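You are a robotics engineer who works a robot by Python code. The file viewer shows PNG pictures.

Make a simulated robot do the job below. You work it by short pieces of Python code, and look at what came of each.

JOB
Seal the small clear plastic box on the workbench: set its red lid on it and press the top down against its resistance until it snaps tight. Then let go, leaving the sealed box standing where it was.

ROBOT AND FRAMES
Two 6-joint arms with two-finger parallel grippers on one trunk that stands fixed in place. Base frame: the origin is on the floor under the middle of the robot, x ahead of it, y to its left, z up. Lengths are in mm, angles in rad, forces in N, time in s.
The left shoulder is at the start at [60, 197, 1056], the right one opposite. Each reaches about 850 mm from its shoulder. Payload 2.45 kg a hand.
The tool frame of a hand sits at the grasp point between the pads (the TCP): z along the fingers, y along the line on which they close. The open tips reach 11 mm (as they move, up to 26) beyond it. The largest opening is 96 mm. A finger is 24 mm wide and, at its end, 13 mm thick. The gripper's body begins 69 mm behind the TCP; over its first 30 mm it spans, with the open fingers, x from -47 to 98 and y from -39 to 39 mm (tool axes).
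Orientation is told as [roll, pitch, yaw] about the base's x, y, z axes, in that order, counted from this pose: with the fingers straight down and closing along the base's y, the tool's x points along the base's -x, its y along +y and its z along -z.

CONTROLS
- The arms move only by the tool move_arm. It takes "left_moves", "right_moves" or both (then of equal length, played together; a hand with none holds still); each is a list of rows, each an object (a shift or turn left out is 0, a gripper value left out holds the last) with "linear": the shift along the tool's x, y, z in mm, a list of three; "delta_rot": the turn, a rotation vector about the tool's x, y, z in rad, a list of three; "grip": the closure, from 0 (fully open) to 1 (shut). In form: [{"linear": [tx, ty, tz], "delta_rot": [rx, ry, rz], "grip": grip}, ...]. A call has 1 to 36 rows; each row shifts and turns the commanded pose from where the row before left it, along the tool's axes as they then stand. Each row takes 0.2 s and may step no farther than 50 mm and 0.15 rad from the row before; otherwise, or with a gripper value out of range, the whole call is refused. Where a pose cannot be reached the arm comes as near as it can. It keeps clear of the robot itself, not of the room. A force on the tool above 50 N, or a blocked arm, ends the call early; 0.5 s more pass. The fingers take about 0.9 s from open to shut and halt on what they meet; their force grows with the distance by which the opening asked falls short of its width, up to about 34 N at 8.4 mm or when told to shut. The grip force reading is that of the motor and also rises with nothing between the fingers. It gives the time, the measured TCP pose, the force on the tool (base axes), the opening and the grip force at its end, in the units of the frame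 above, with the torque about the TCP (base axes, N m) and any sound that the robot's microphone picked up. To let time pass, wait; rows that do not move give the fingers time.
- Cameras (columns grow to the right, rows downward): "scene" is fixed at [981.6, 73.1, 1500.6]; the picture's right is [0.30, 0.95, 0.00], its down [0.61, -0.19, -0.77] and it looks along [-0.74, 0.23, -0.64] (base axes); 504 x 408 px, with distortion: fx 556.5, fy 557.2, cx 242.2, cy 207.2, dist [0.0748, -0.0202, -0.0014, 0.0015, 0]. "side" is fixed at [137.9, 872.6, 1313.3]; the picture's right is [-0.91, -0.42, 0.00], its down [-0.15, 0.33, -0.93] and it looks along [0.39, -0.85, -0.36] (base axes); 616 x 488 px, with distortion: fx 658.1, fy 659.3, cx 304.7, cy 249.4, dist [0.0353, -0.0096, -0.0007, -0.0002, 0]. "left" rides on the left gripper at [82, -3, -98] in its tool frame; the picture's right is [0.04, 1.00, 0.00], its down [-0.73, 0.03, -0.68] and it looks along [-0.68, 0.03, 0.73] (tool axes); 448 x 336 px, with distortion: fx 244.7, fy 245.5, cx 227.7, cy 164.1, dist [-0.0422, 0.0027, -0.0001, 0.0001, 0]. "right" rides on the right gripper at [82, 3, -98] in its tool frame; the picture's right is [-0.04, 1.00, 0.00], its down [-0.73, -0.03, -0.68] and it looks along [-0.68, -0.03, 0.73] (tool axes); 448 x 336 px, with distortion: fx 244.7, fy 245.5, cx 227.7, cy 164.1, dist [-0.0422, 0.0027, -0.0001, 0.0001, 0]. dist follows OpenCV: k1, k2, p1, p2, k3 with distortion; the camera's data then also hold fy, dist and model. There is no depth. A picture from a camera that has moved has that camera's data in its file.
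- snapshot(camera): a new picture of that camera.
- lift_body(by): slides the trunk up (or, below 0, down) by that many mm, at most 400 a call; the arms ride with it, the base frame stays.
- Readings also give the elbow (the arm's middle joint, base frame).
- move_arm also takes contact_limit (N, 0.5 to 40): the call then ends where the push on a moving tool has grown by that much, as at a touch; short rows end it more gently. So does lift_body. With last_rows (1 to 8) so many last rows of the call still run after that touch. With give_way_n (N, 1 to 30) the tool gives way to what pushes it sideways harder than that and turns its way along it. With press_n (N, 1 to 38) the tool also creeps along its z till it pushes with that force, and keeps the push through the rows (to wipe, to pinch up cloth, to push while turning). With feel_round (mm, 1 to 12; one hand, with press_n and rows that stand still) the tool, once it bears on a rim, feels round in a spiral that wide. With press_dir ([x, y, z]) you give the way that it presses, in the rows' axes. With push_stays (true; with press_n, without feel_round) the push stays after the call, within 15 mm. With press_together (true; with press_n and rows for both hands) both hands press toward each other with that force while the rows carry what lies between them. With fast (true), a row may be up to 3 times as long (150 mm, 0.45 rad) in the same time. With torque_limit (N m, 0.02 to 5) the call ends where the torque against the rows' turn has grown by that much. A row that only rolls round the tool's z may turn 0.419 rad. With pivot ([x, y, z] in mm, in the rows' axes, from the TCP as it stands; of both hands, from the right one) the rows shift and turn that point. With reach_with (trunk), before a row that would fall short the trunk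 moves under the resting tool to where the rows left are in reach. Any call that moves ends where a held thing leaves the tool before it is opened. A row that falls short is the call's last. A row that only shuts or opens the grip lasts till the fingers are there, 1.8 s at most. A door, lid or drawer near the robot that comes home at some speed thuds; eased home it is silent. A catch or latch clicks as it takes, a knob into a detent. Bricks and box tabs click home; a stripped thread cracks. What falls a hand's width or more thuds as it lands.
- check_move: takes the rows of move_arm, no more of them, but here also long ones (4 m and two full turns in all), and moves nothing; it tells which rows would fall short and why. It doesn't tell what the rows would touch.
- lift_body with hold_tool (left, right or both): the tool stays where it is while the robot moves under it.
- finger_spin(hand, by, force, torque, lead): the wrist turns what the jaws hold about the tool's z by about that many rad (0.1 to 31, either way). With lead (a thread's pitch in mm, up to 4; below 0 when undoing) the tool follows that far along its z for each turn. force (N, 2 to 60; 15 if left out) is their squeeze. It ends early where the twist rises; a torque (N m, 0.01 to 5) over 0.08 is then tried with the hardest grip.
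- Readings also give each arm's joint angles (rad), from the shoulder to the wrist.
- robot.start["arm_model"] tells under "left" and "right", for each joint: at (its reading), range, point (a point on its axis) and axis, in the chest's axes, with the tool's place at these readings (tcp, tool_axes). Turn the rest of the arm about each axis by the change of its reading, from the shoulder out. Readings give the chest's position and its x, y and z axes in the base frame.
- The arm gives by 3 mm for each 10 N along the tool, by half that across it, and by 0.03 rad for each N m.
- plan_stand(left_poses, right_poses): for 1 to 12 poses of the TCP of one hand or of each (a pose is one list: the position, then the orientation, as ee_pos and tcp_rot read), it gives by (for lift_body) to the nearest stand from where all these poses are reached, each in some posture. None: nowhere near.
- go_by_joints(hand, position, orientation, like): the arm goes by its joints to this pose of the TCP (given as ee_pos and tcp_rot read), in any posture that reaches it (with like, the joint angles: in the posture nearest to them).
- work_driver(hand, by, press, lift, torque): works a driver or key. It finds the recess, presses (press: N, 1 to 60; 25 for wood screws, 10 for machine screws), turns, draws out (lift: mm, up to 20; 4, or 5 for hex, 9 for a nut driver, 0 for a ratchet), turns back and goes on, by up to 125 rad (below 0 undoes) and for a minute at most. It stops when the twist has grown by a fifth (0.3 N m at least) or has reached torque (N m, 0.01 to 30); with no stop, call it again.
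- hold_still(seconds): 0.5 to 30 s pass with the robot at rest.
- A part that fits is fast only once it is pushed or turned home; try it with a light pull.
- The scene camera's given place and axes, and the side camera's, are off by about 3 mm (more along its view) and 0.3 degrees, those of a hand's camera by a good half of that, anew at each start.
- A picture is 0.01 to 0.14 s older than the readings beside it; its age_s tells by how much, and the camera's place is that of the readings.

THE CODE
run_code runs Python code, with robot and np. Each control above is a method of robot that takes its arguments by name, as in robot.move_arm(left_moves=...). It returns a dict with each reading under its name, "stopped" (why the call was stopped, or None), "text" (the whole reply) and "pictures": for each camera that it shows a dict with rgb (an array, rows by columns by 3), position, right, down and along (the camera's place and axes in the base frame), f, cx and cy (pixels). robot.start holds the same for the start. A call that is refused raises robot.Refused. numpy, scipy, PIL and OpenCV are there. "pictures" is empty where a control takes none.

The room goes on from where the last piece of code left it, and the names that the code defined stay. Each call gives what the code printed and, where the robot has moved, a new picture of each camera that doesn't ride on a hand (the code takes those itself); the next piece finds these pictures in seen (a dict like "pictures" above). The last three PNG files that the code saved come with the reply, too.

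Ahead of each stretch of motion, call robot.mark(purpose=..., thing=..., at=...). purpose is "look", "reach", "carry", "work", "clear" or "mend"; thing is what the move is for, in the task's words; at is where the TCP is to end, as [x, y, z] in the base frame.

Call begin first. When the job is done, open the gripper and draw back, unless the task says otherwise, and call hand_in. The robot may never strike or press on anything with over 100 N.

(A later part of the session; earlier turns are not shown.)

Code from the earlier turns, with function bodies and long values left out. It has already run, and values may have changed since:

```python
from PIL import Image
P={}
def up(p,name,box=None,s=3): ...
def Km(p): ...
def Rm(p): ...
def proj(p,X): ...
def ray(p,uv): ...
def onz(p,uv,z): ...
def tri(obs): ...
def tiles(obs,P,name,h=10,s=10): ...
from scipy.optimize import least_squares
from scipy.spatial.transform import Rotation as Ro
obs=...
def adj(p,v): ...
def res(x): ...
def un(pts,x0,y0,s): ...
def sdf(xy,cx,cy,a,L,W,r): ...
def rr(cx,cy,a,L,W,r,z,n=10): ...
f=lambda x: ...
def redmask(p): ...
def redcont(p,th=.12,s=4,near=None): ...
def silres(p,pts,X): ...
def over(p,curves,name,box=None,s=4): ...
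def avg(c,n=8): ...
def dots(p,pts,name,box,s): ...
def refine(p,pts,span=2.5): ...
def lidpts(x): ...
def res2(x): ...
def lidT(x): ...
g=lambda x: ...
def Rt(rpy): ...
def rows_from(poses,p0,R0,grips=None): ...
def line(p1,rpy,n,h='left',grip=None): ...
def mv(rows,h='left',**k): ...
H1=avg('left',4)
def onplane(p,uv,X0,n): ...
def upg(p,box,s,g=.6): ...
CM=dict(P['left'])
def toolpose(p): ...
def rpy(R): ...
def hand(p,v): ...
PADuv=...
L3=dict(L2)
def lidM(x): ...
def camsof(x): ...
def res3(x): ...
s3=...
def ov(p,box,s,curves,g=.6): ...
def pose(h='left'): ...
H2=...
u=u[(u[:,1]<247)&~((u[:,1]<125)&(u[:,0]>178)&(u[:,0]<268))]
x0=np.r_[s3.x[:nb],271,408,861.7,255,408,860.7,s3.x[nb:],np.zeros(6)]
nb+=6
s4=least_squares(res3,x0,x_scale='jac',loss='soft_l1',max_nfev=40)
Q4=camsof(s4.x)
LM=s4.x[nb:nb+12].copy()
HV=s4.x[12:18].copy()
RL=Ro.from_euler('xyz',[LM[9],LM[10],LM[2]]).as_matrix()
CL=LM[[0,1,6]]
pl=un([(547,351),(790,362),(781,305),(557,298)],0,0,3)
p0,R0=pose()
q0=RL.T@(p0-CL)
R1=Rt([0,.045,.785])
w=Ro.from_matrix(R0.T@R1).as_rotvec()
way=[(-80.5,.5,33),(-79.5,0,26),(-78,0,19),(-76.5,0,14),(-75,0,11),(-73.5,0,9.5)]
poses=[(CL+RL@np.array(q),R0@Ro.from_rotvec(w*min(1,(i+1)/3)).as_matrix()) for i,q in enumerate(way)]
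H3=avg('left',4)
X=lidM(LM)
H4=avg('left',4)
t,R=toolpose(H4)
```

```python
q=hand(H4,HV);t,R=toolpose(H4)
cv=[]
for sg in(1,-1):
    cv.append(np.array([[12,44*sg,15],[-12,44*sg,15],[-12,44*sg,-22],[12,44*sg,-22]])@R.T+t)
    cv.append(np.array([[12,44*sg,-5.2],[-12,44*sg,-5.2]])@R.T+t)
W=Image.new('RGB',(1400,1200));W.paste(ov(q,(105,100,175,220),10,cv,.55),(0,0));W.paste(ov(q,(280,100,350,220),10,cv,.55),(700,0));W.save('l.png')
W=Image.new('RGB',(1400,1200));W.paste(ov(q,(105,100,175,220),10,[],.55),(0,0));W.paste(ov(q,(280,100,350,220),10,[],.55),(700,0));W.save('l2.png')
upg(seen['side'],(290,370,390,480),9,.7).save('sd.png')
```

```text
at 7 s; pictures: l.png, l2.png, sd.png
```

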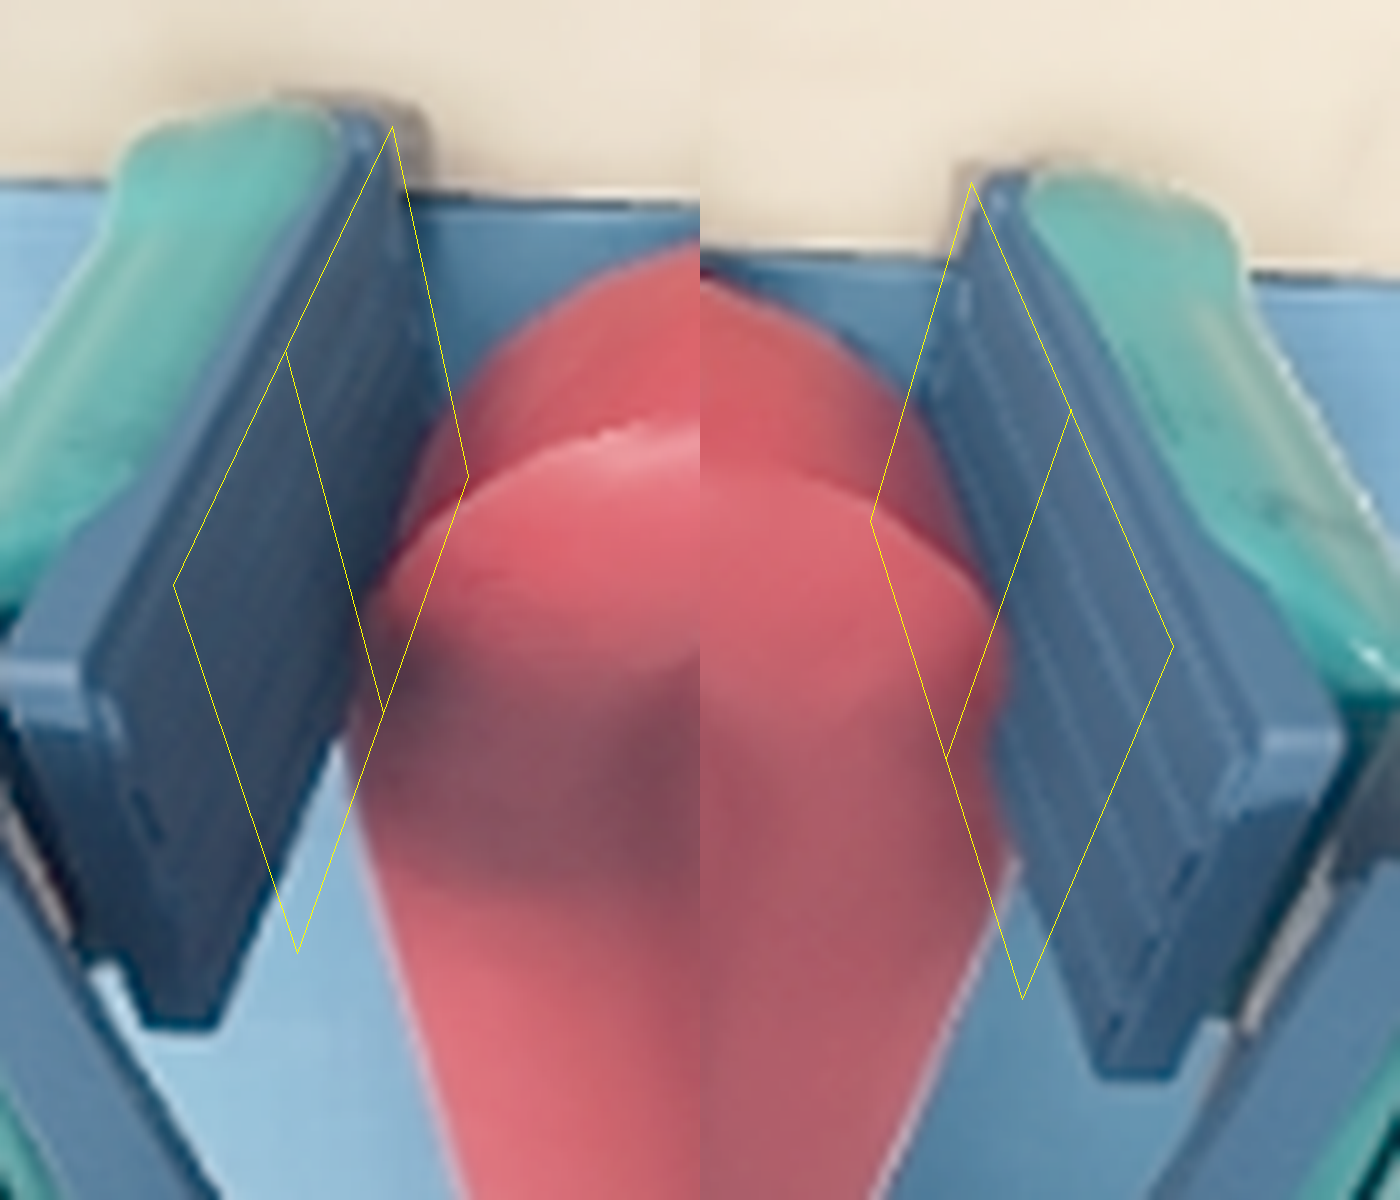

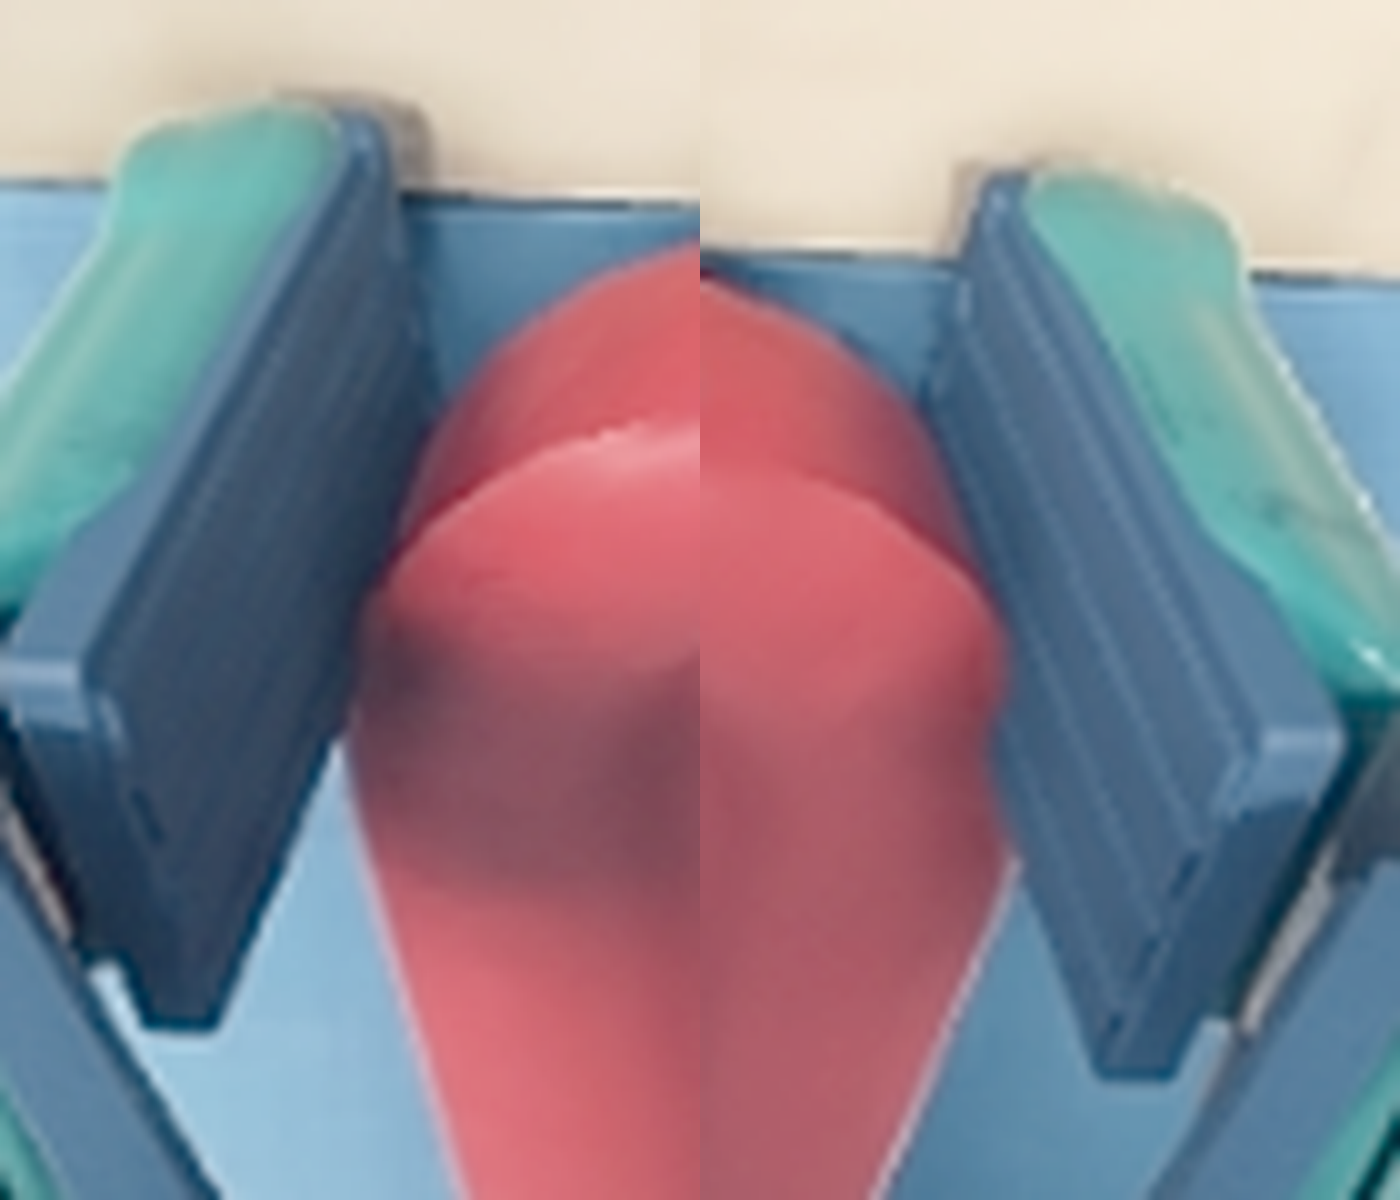

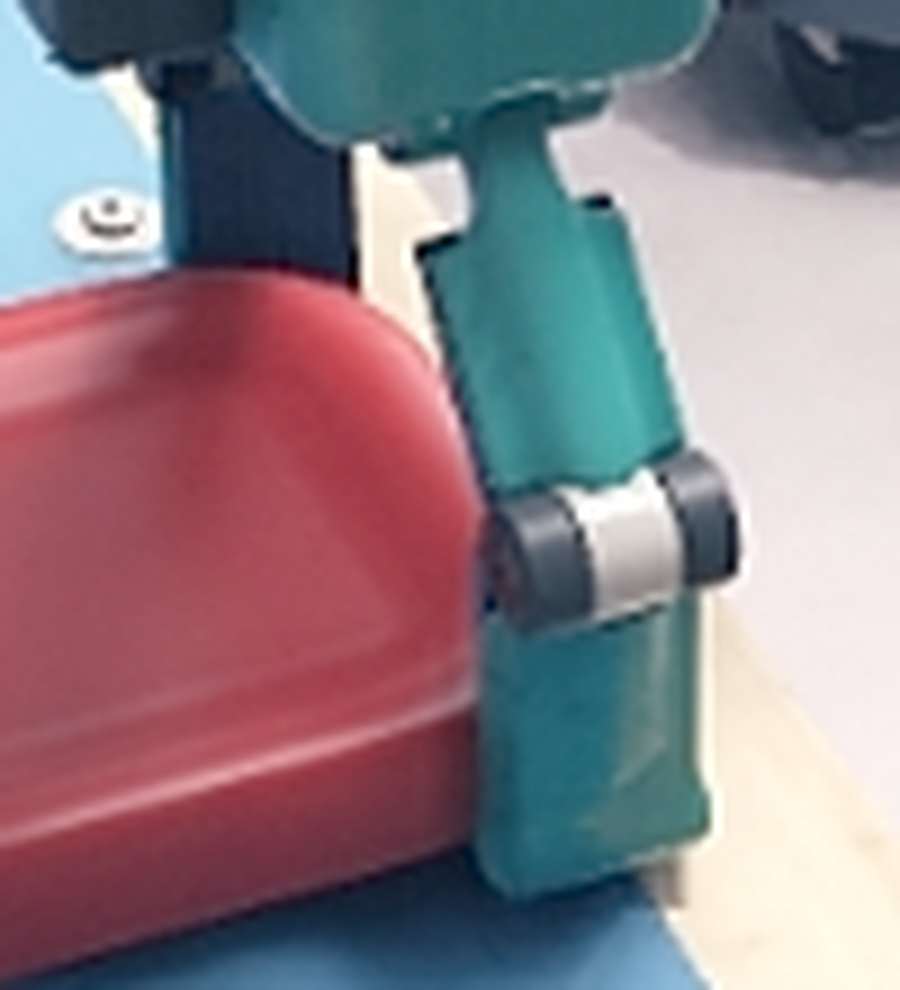

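```python
cm=adj(CM,HV)
def onx(pts,x0,xx): return onplane(cm,un(pts,x0,100,10),np.array([xx,0,0.]),np.array([1.,0,0]))
for hw in(12,12.5):
    print(onx([(378,118),(230,390),(88,680)],105,hw+.5),onx([(340,745),(218,1030)],105,-hw+.5))
    print(onx([(985-700,185),(1125-700,480),(1258-700,745)],280,hw+.5),onx([(1018-700,860),(1098-700,1078)],280,-hw+.5))
# lid pose relative to the hand now
def fitlid(p,extra=[],x0=None,mask=None):
    u=refine(p,redcont(p,near=(228,200)));u=u[~np.isnan(u[:,0])]
    return u
u=fitlid(H3);u=u[(u[:,1]<247)&~((u[:,1]<135)&(u[:,0]>175)&(u[:,0]<282))]
q=hand(H3,HV);t,R=toolpose(H3)
def g(x):
    l=LM.copy();l[[0,1,6,2]]+=x;return silres(q,u,lidM(l))
z=least_squares(g,np.zeros(4),loss='soft_l1',f_scale=.4,x_scale='jac');print(z.x,np.median(abs(g(z.x))),RL.T@(t-CL-z.x[:3]))
```

```text
[[ 12.5   -44.691  14.963]
 [ 12.5   -45.361  -9.035]
 [ 12.5   -45.335 -28.35 ]] [[-11.5   -45.44   -8.217]
 [-11.5   -46.229 -27.229]]
[[ 12.5    44.364  14.024]
 [ 12.5    44.801 -11.141]
 [ 12.5    45.469 -28.411]] [[-11.5    45.884 -13.059]
 [-11.5    46.281 -27.199]]
[[ 13.    -44.383  14.142]
 [ 13.    -45.048  -9.684]
 [ 13.    -45.022 -28.86 ]] [[-12.    -45.673  -7.73 ]
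 [-12.    -46.466 -26.844]]
[[ 13.     44.031  13.21 ]
 [ 13.     44.465 -11.774]
 [ 13.     45.128 -28.921]] [[-12.     46.139 -12.598]
 [-12.     46.539 -26.814]]
[-0.352  0.03   1.708  0.   ] 0.16732593372213955 [-73.697  -1.295   9.786]
at 7 s; pictures: none, as the robot has not moved
```

```python
p0,R0=pose();CL2=CL+z.x[:3];print(RL.T@(p0-CL2))
R1=Rt([-.002,.045,.787]);w=Ro.from_matrix(R0.T@R1).as_rotvec()
way=[(-72,0,8.8),(-68,0,8.5),(-64,0,8.5),(-60,0,8.5),(-58,0,8.5)]
poses=[(CL2+RL@np.array(q),R0@Ro.from_rotvec(w*min(1,(i+1)/2)).as_matrix()) for i,q in enumerate(way)]
robot.mark(purpose='mend',thing='red lid',at=poses[-1][0].tolist())
r=mv([{'grip':0}]+rows_from(poses,p0,R0),contact_limit=5)
H5=avg('left',4);t,R=toolpose(H5);print(t,rpy(R),RL.T@(t-CL2))
ov(hand(H5,HV),(110,40,340,260),5,[X[:40]+z.x[:3],X[40:80]+z.x[:3]],.8).save('l.png')
ov(dict(Q4['side'],rgb=seen['side']['rgb']),(175,370,385,488),6,[X[:40],X[40:80]],.8).save('sd.png')
```

```text
[-73.381  -1.601   9.461]
time: 9.5
left_ee_pos: [364.6, 321.4, 875.2]
left_tcp_rot: [-0.001, 0.049, 0.784]
left_contact_force: [-1.2, -0.6, 0.8]
left_torque: [0.0, 0.0, -0.06]
left_gripper_width: 96.1
left_grasp_force: 0.5
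left_joint angles: [0.34, 0.337, 0.0, 2.222, -0.574, 0.586, 0.93]
left_elbow: [195.1, 348.0, 1326.0]
left joints allow a turn about the tool's z of: [3.84, -1.92]
chest position: [0.2, -0.3, 1054.2]
stopped in row 6 (left hand): the force on the tool changed by as much as was asked; the commanded pose now lies on the row's line, as far along as the tool got
[365.392 320.422 875.66 ] [-0.002  0.052  0.781] [-62.906  -0.533   6.482]
at 9 s; pictures: scene, side, l.png, sd.png
```

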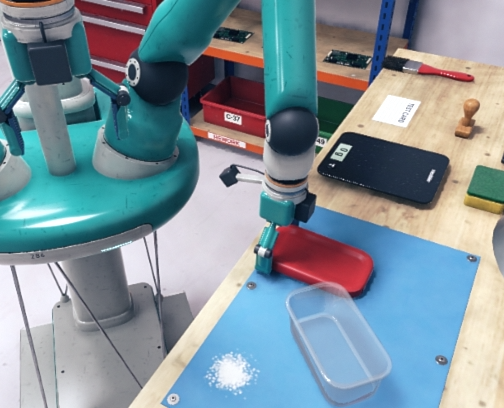

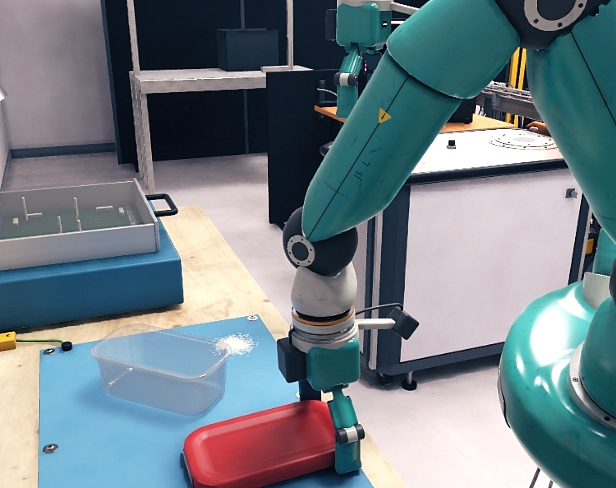

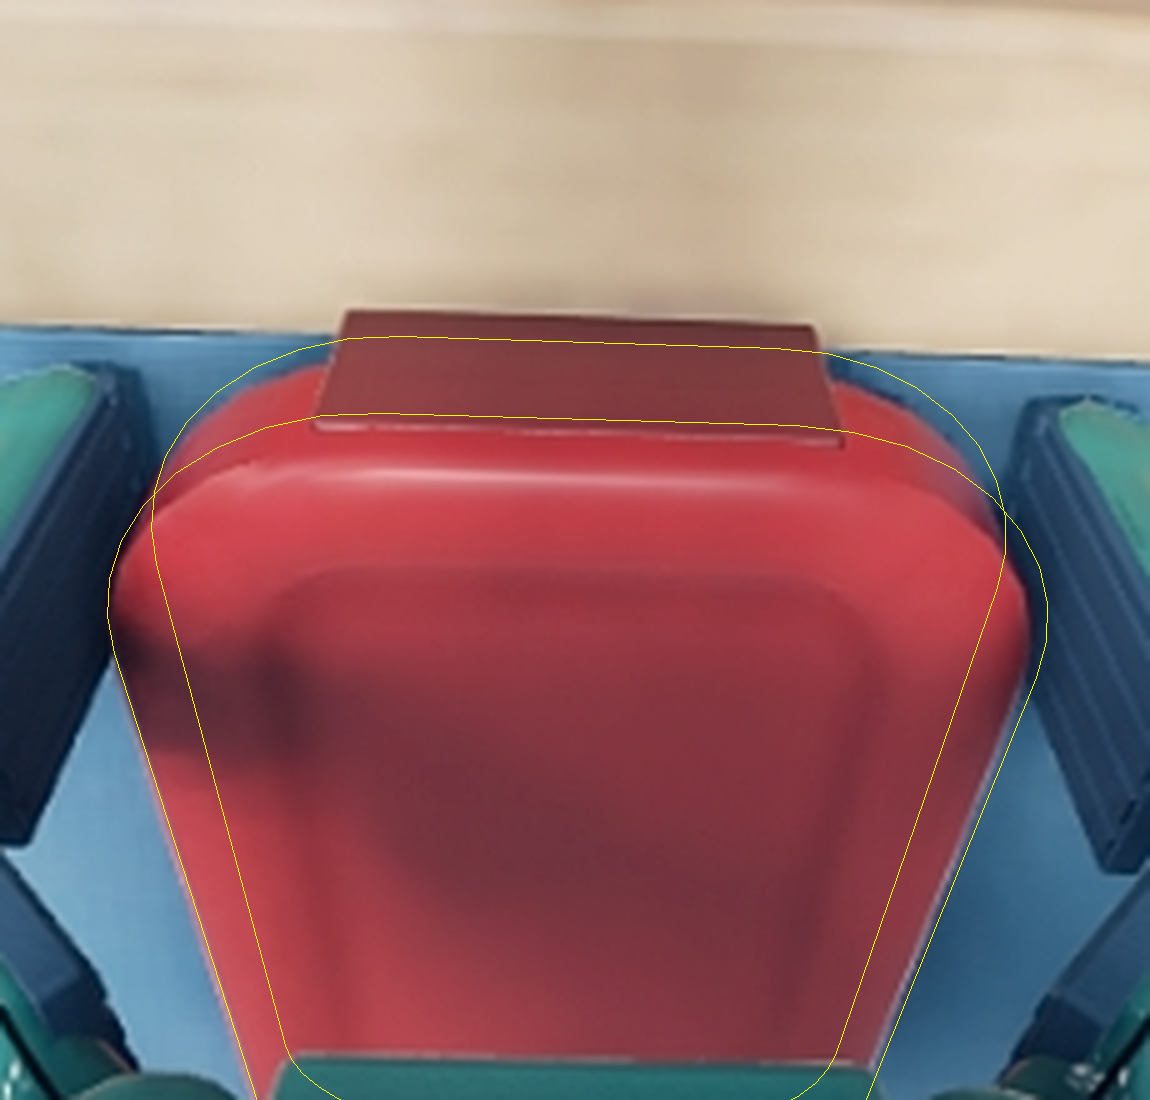

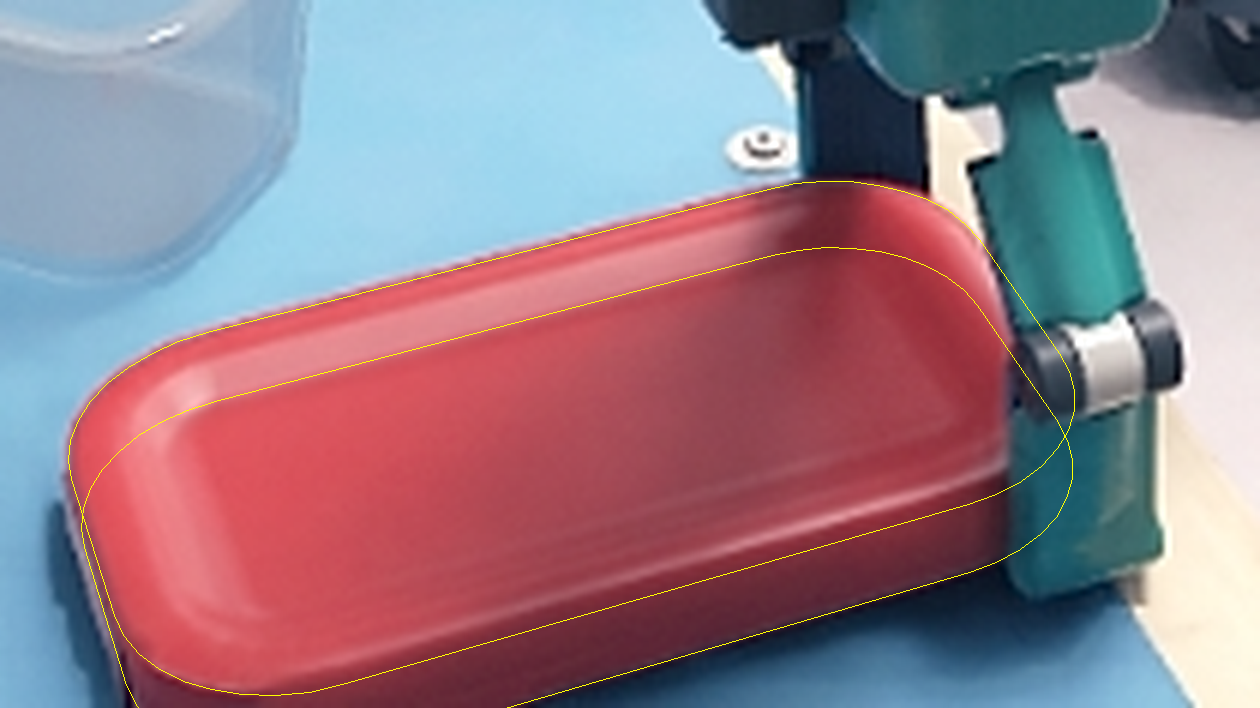

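```python
def lidobs(Hh,box_excl=True,Xguess=None):
    out=[]
    if Hh is not None:
        u=fitlid(Hh);u=u[(u[:,1]<247)&~((u[:,1]<135)&(u[:,0]>168)&(u[:,0]<286))];out.append((hand(Hh,HV),u))
    for c in['scene','side']:
        p=dict(Q4[c],rgb=avg(c,3)['rgb']);u=redcont(p,near=tuple(proj(p,Xguess.mean(0))[0]));u=refine(p,u);u=u[~np.isnan(u[:,0])]
        u=u[silres(p,u,Xguess)>-4];out.append((p,u))
    return out
IDX=[0,1,6,9,10,2]
def lidfit(ob,l0):
    def mk(x):
        l=l0.copy();l[IDX]+=x;return l
    g=lambda x:np.concatenate([silres(p,u,lidM(mk(x))) for p,u in ob])
    z=least_squares(g,np.zeros(6),loss='soft_l1',f_scale=.3,x_scale=[1,1,1,.01,.01,.01])
    z=least_squares(g,z.x,loss='cauchy',f_scale=.3,x_scale=[1,1,1,.01,.01,.01])
    print('lid',mk(z.x)[IDX],'res',[np.median(abs(silres(p,u,lidM(mk(z.x))))).round(2) for p,u in ob]);return mk(z.x)
def lp(l): return l[[0,1,6]],Ro.from_euler('xyz',l[[9,10,2]]).as_matrix()
l0=LM.copy();l0[:2]+=2
ob=lidobs(H5,Xguess=lidM(l0));l5=lidfit(ob,l0);c5,R5=lp(l5);t,R=toolpose(H5);print(R5.T@(t-c5),RL.T@(c5-CL))
X=lidM(l5)
ov(ob[0][0],(110,40,340,260),5,[X[:40],X[40:80]],.8).save('l.png')
ov(ob[2][0],(175,370,385,488),6,[X[:40],X[40:80]],.8).save('sd.png')
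```

```text
lid [411.797 366.464 864.841  -0.003   0.047   0.786] res [np.float64(0.28), np.float64(0.14), np.float64(0.09)]
[-65.805   0.274   7.739] [ 2.579 -0.495  0.304]
at 9 s; pictures: l.png, sd.png
```

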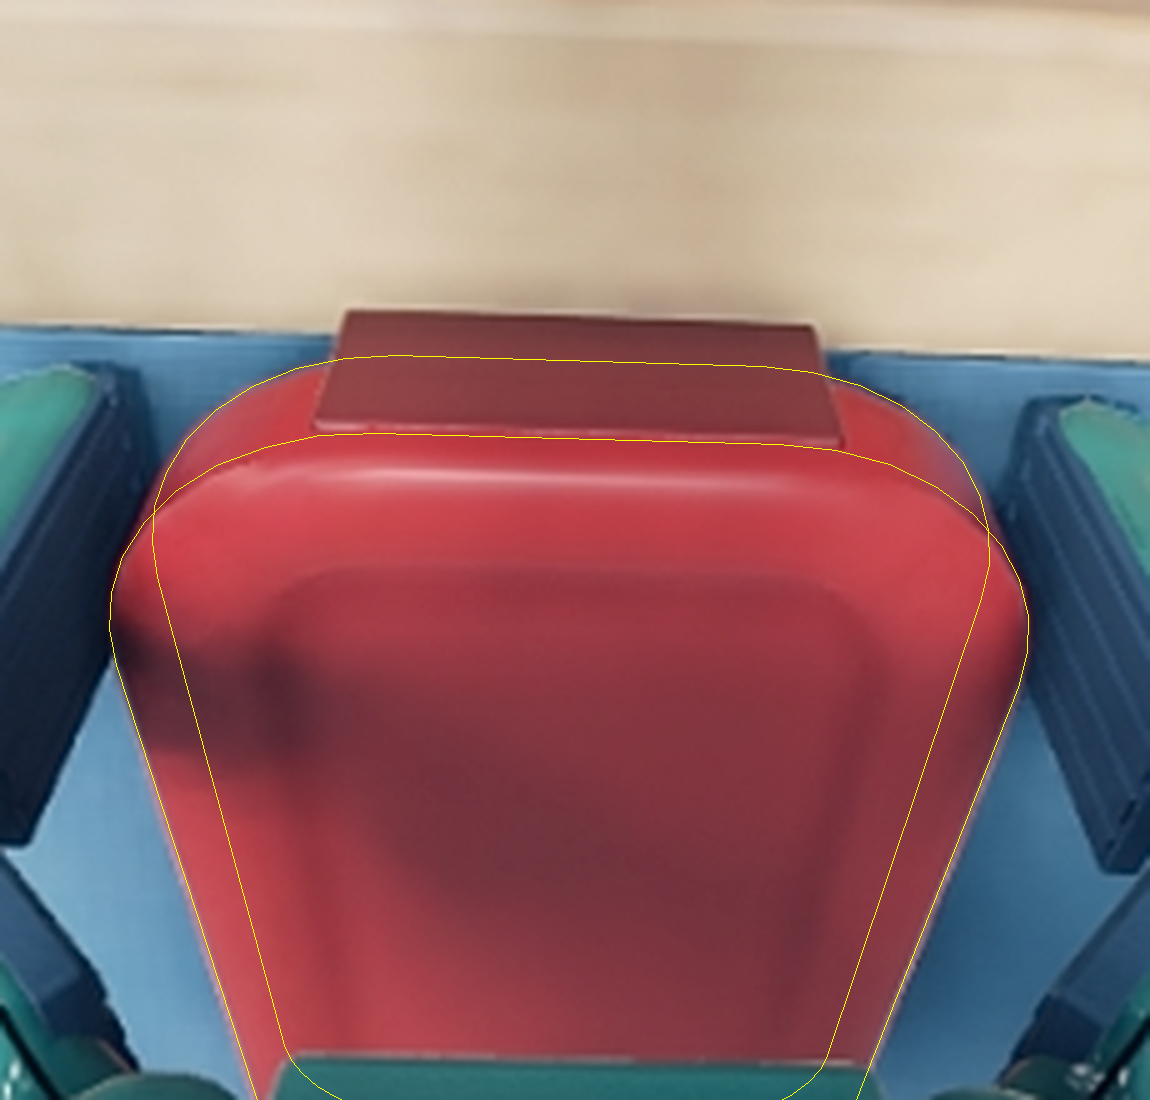

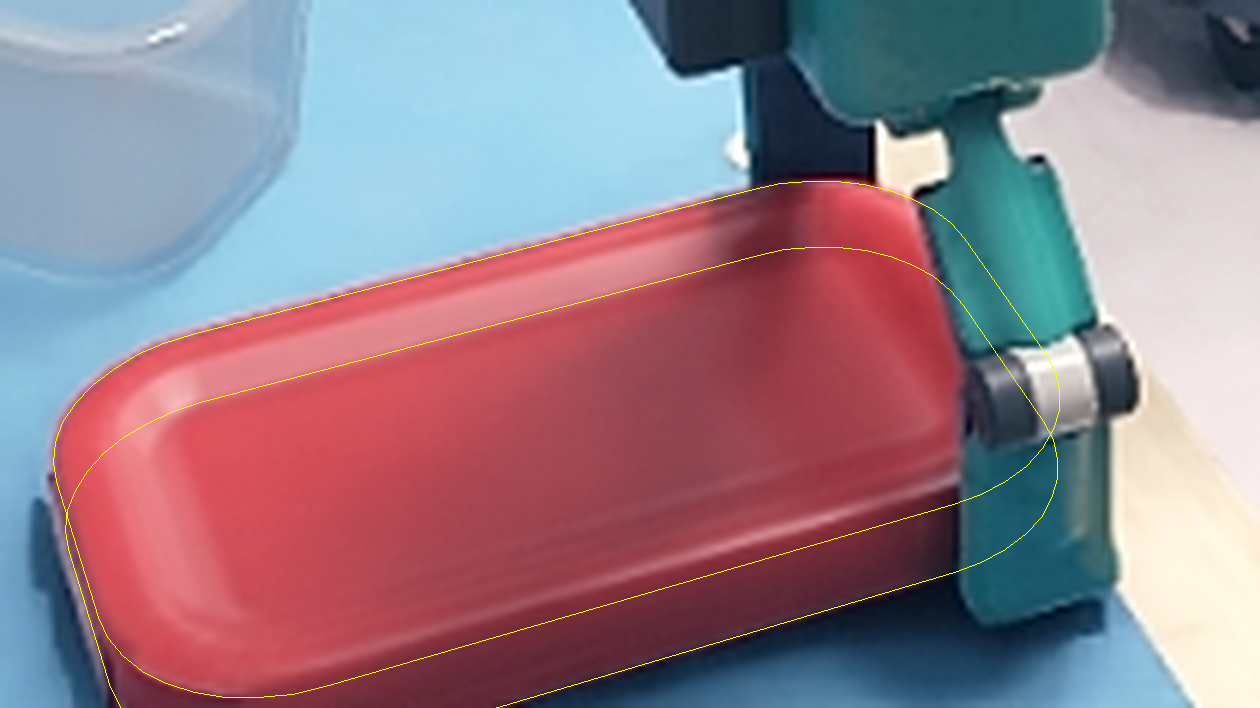

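```python
r=robot.hold_still(seconds=.5);print(r['left_mean force'],r['left_torque'],r['left_gripper_width'],r['left_grasp_force'])
H5=avg('left',8)
W=Image.new('RGB',(1400,1200));W.paste(upg(H5,(100,100,170,220),10,.5),(0,0));W.paste(upg(H5,(285,100,355,220),10,.5),(700,0));W.save('l2.png')
S=avg('side',8);upg(S,(170,425,230,488),16,.55).save('sd.png')
S=avg('scene',8);upg(S,(335,250,390,305),16,.55).save('s.png')
```

```text
[-0.99, -1.27, -0.49] [-0.02, 0.0, -0.02] 96.1 0.3
at 10 s; pictures: scene, side, l2.png, sd.png, s.png
```

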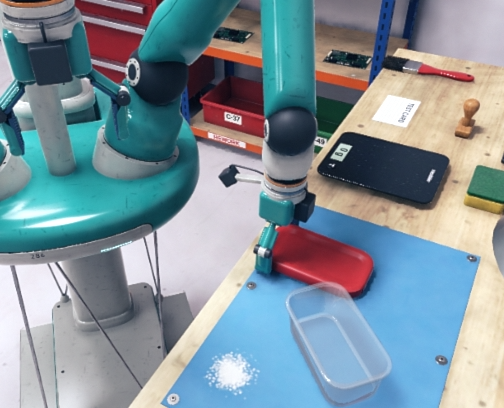

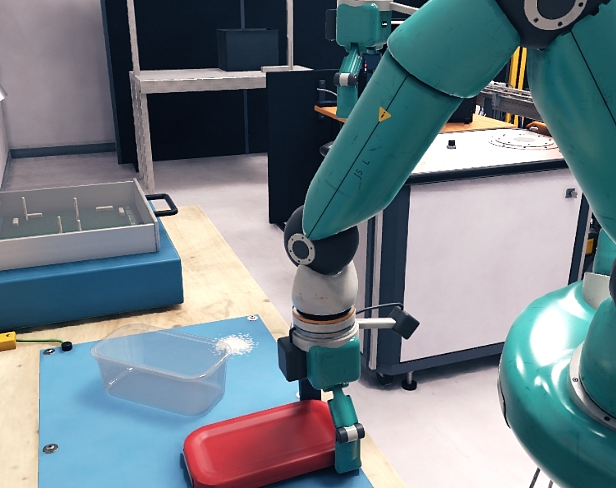

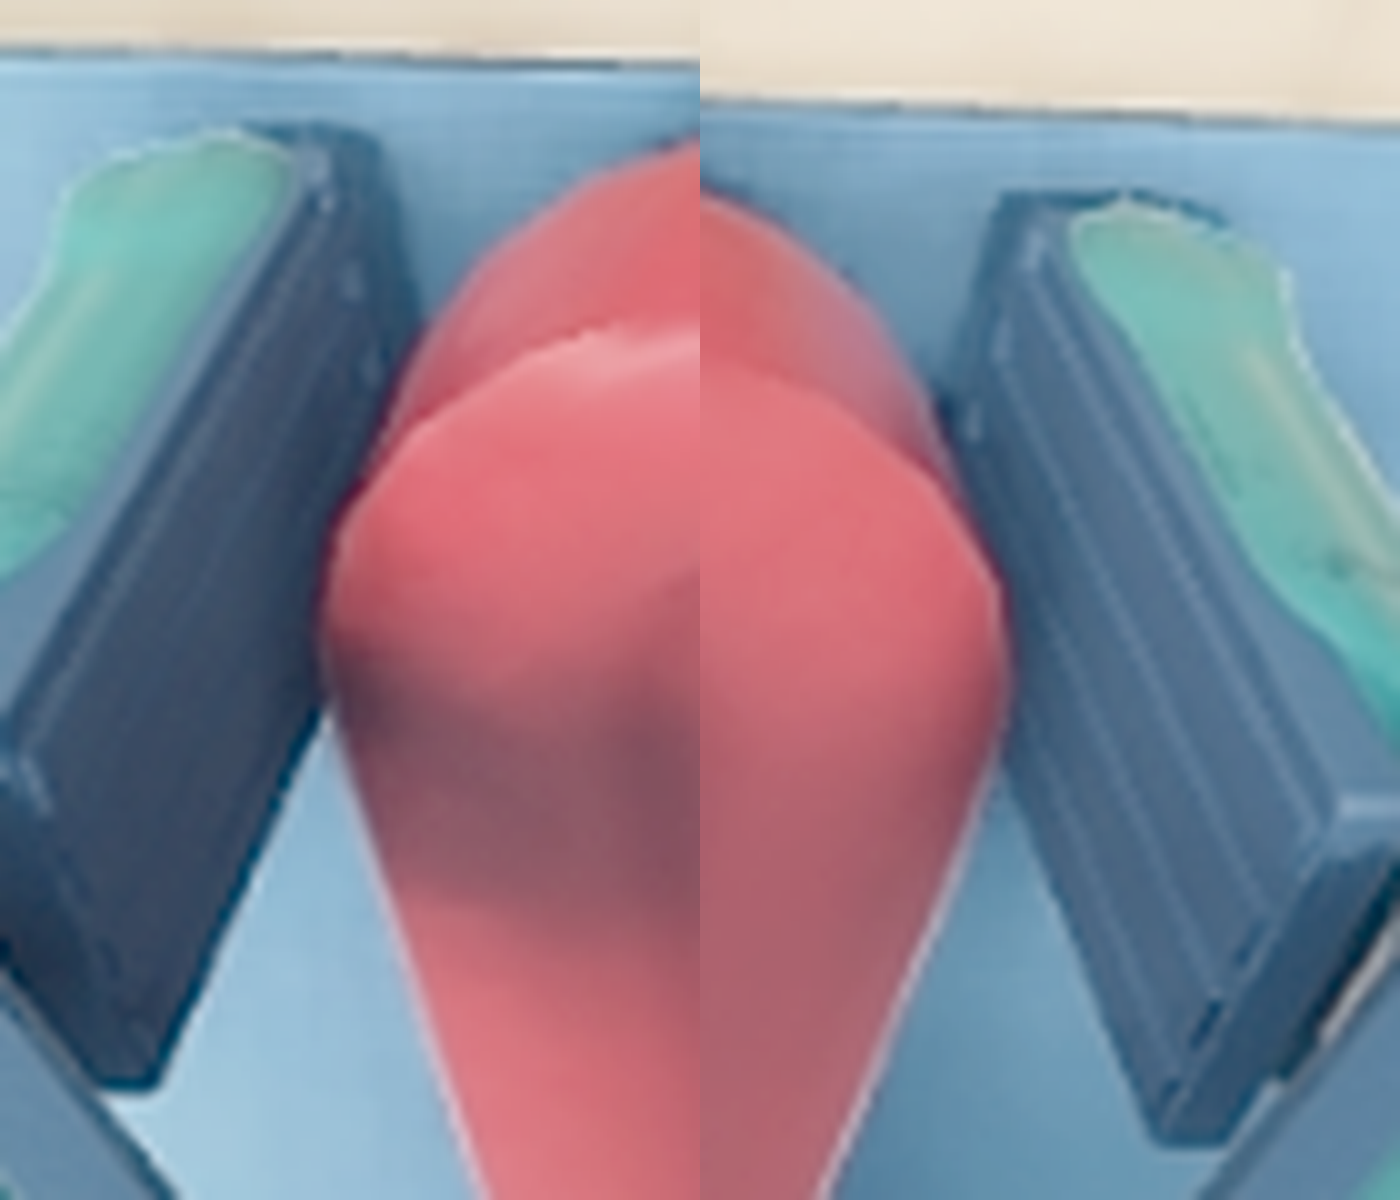

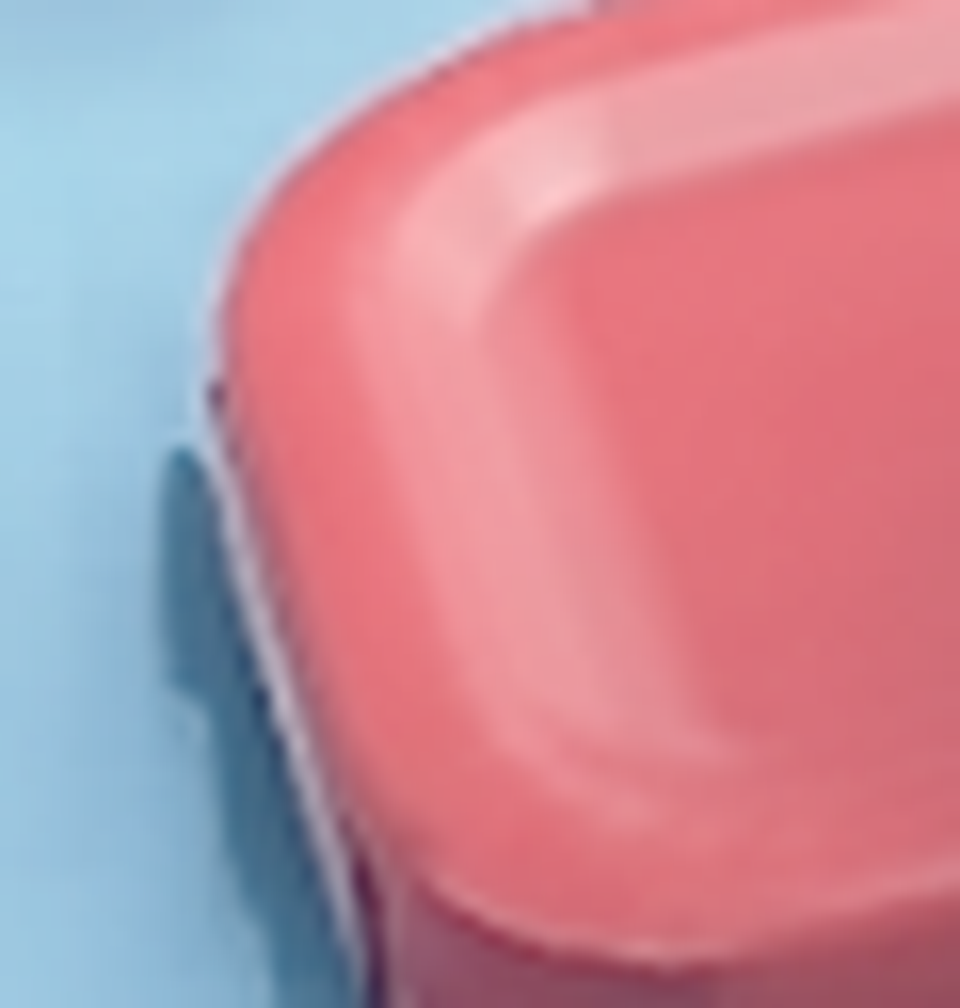

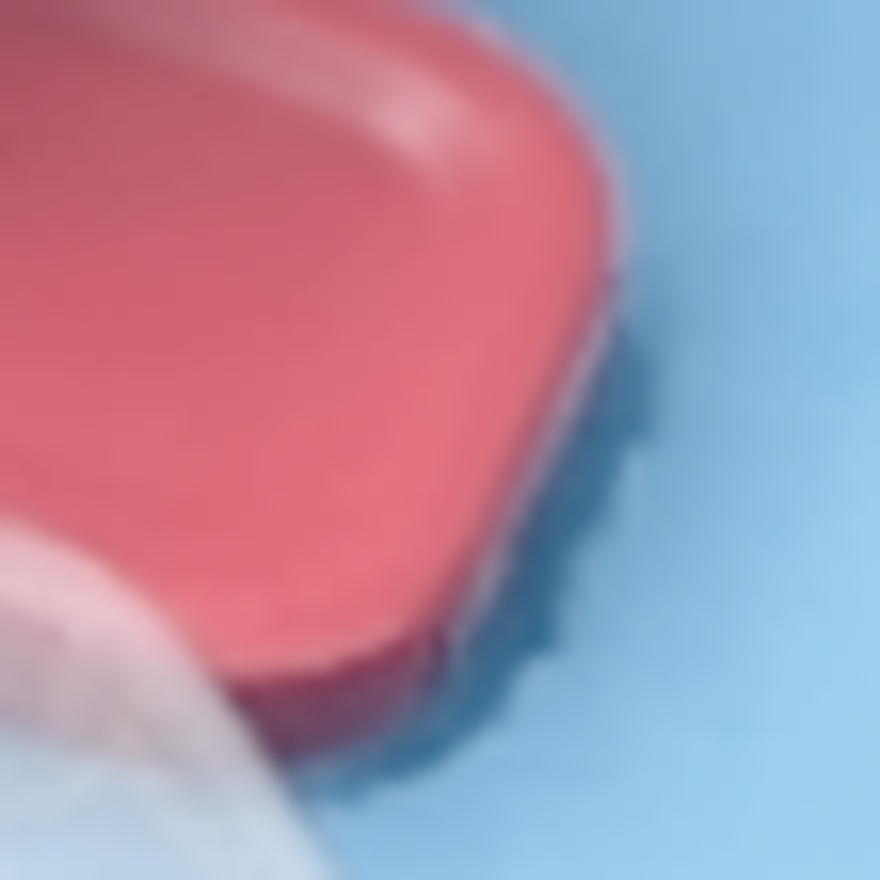

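```python
t,R=pose()
robot.mark(purpose='reach',thing='red lid',at=(t+R@[-7,0,-.5]).tolist())
r=mv([{'linear':[-1.75,0,-.15]}]*4,contact_limit=12)
H6=avg('left',4)
ob=lidobs(H6,Xguess=lidM(l5));l6=lidfit(ob,l5);c6,R6=lp(l6);t,R=toolpose(H6);print(t,rpy(R),R6.T@(t-c6),RL.T@(c6-CL))
X=lidM(l6)
ov(ob[0][0],(110,40,340,260),5,[X[:40],X[40:80]],.8).save('l.png')
ov(ob[2][0],(165,370,385,488),6,[X[:40],X[40:80]],.8).save('sd.png')
```

```text
time: 11.4
left_ee_pos: [364.7, 321.9, 875.7]
left_tcp_rot: [0.003, 0.044, 0.78]
left_contact_force: [-2.2, -4.4, -0.6]
left_torque: [-0.03, -0.01, -0.08]
left_gripper_width: 96.5
left_grasp_force: 0.5
left_joint angles: [0.337, 0.335, 0.0, 2.225, -0.588, 0.586, 0.942]
left_elbow: [198.4, 346.7, 1324.8]
left joints allow a turn about the tool's z of: [3.84, -2.094]
chest position: [0.1, -0.5, 1054.2]
stopped in row 4 (left hand): the force on the tool changed by as much as was asked; the commanded pose now lies on the row's line, as far along as the tool got
lid [411.325 366.484 865.029   0.004   0.044   0.785] res [np.float64(0.2), np.float64(0.19), np.float64(0.2)]
[364.939 320.784 875.51 ] [0.003 0.045 0.779] [-65.514   0.46    7.594] [ 2.251 -0.146  0.478]
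at 11 s; pictures: scene, side, l.png, sd.png
```

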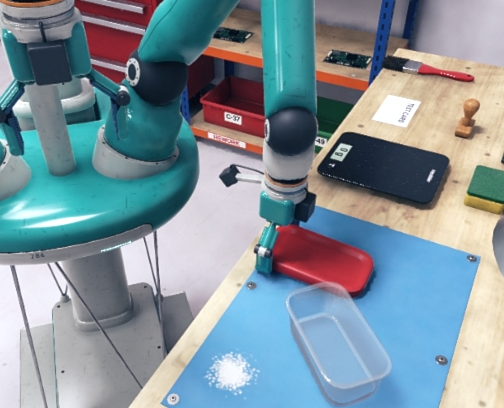

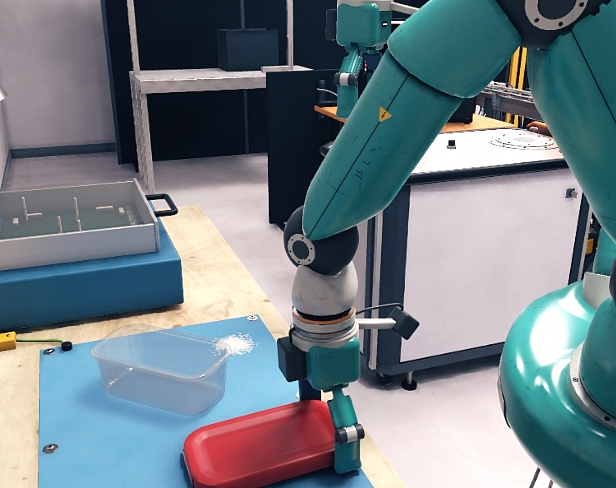

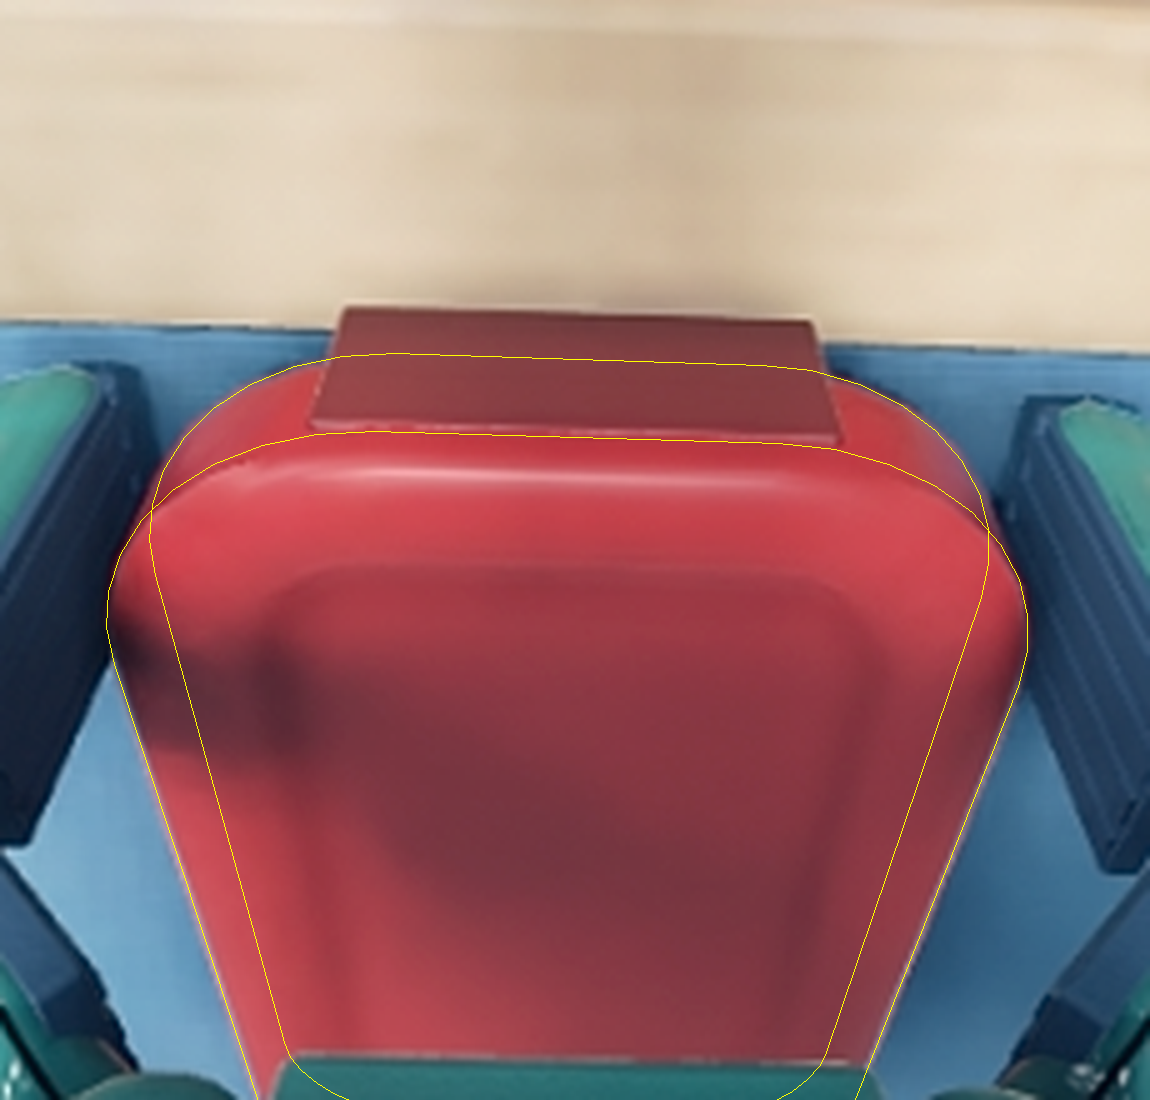

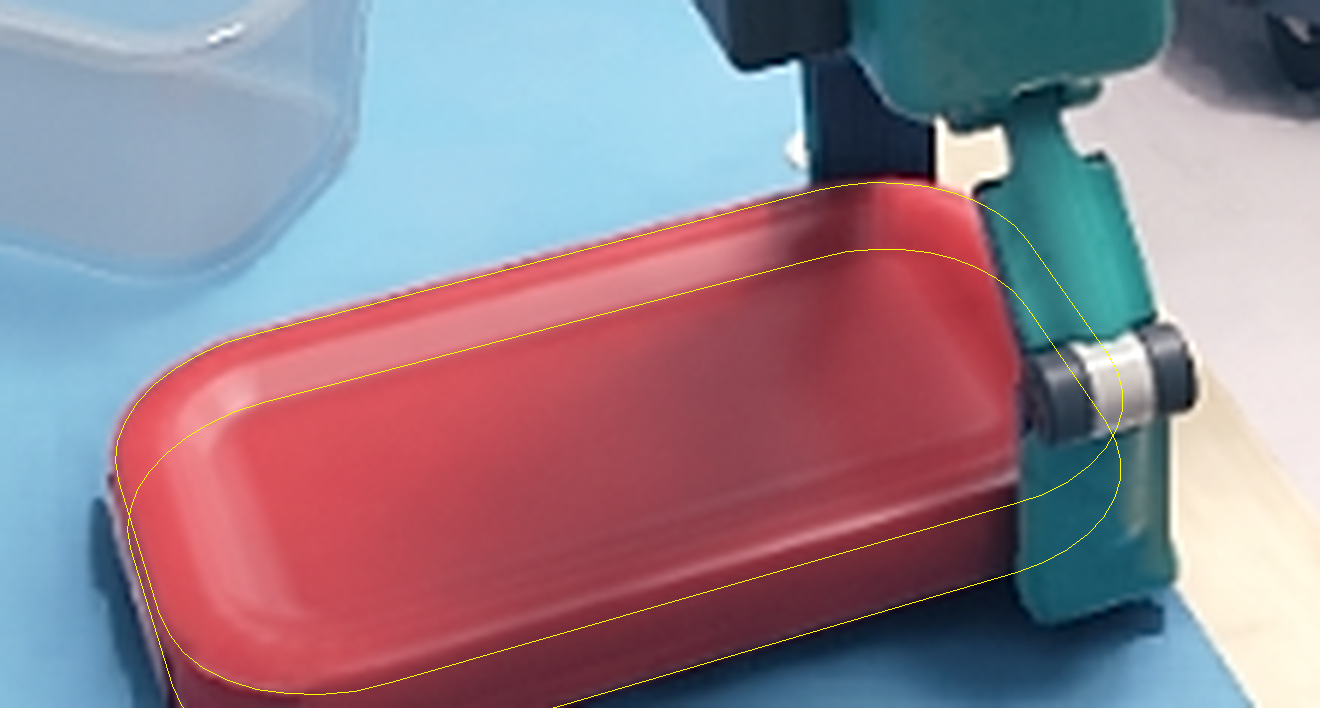

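```python
W=Image.new('RGB',(1600,1200))
for i,Hh in enumerate([H2,H4,H6]):
    pass
def edge_x(p,y,x0,x1,sign):
    a=p['rgb'].astype(float).sum(2)[y-1:y+2].mean(0)[x0:x1];g=np.diff(a)*sign;k=np.argmax(g);w=np.clip(g-.4*g[k],0,None);w[abs(np.arange(len(g))-k)>2]=0
    return x0+.5+(w@np.arange(len(g)))/w.sum()
for nm,Hh,half in[('H1',H1,48),('H2',H2,48),('H3',H3,48),('H4',H4,44),('H5',H5,48),('H6',H6,48)]:
    o=[]
    for zz in([8,2,-4] if nm in('H1','H2') else [])+[-14,-20,-25]:
        row=[]
        for sg in(-1,1):
            uv=proj(cm,[-11.5,sg*(half+1.5),zz])[0];y=int(round(uv[1]));x=edge_x(Hh,y,int(uv[0])-5,int(uv[0])+7,-sg)
            row.append(onplane(cm,[[x,y]],np.array([-11.5,0,0]),np.array([1.,0,0]))[0,1])
        o.append((zz,round(float(row[0]),2),round(float(row[1]),2)))
    print(nm,o)
upg(H6,(150,85,310,150),9,.55).save('l.png')
```

```text
H1 [(8, -49.14, 49.17), (2, -49.35, 49.37), (-4, -49.51, 49.51), (-14, -49.73, 49.79), (-20, -49.9, 49.92), (-25, -50.02, 50.16)]
H2 [(8, -49.14, 49.37), (2, -49.42, 49.34), (-4, -49.55, 49.51), (-14, -49.72, 49.78), (-20, -49.9, 49.91), (-25, -50.03, 50.02)]
H3 [(-14, -49.7, 49.8), (-20, -49.89, 49.91), (-25, -50.04, 50.02)]
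H4 [(-14, -45.83, 45.72), (-20, -46.04, 46.07), (-25, -46.1, 46.12)]
H5 [(-14, -49.71, 49.8), (-20, -49.9, 49.91), (-25, -50.04, 50.0)]
H6 [(-14, -49.73, 49.78), (-20, -49.91, 49.92), (-25, -50.04, 50.04)]
at 11 s; pictures: l.png
```

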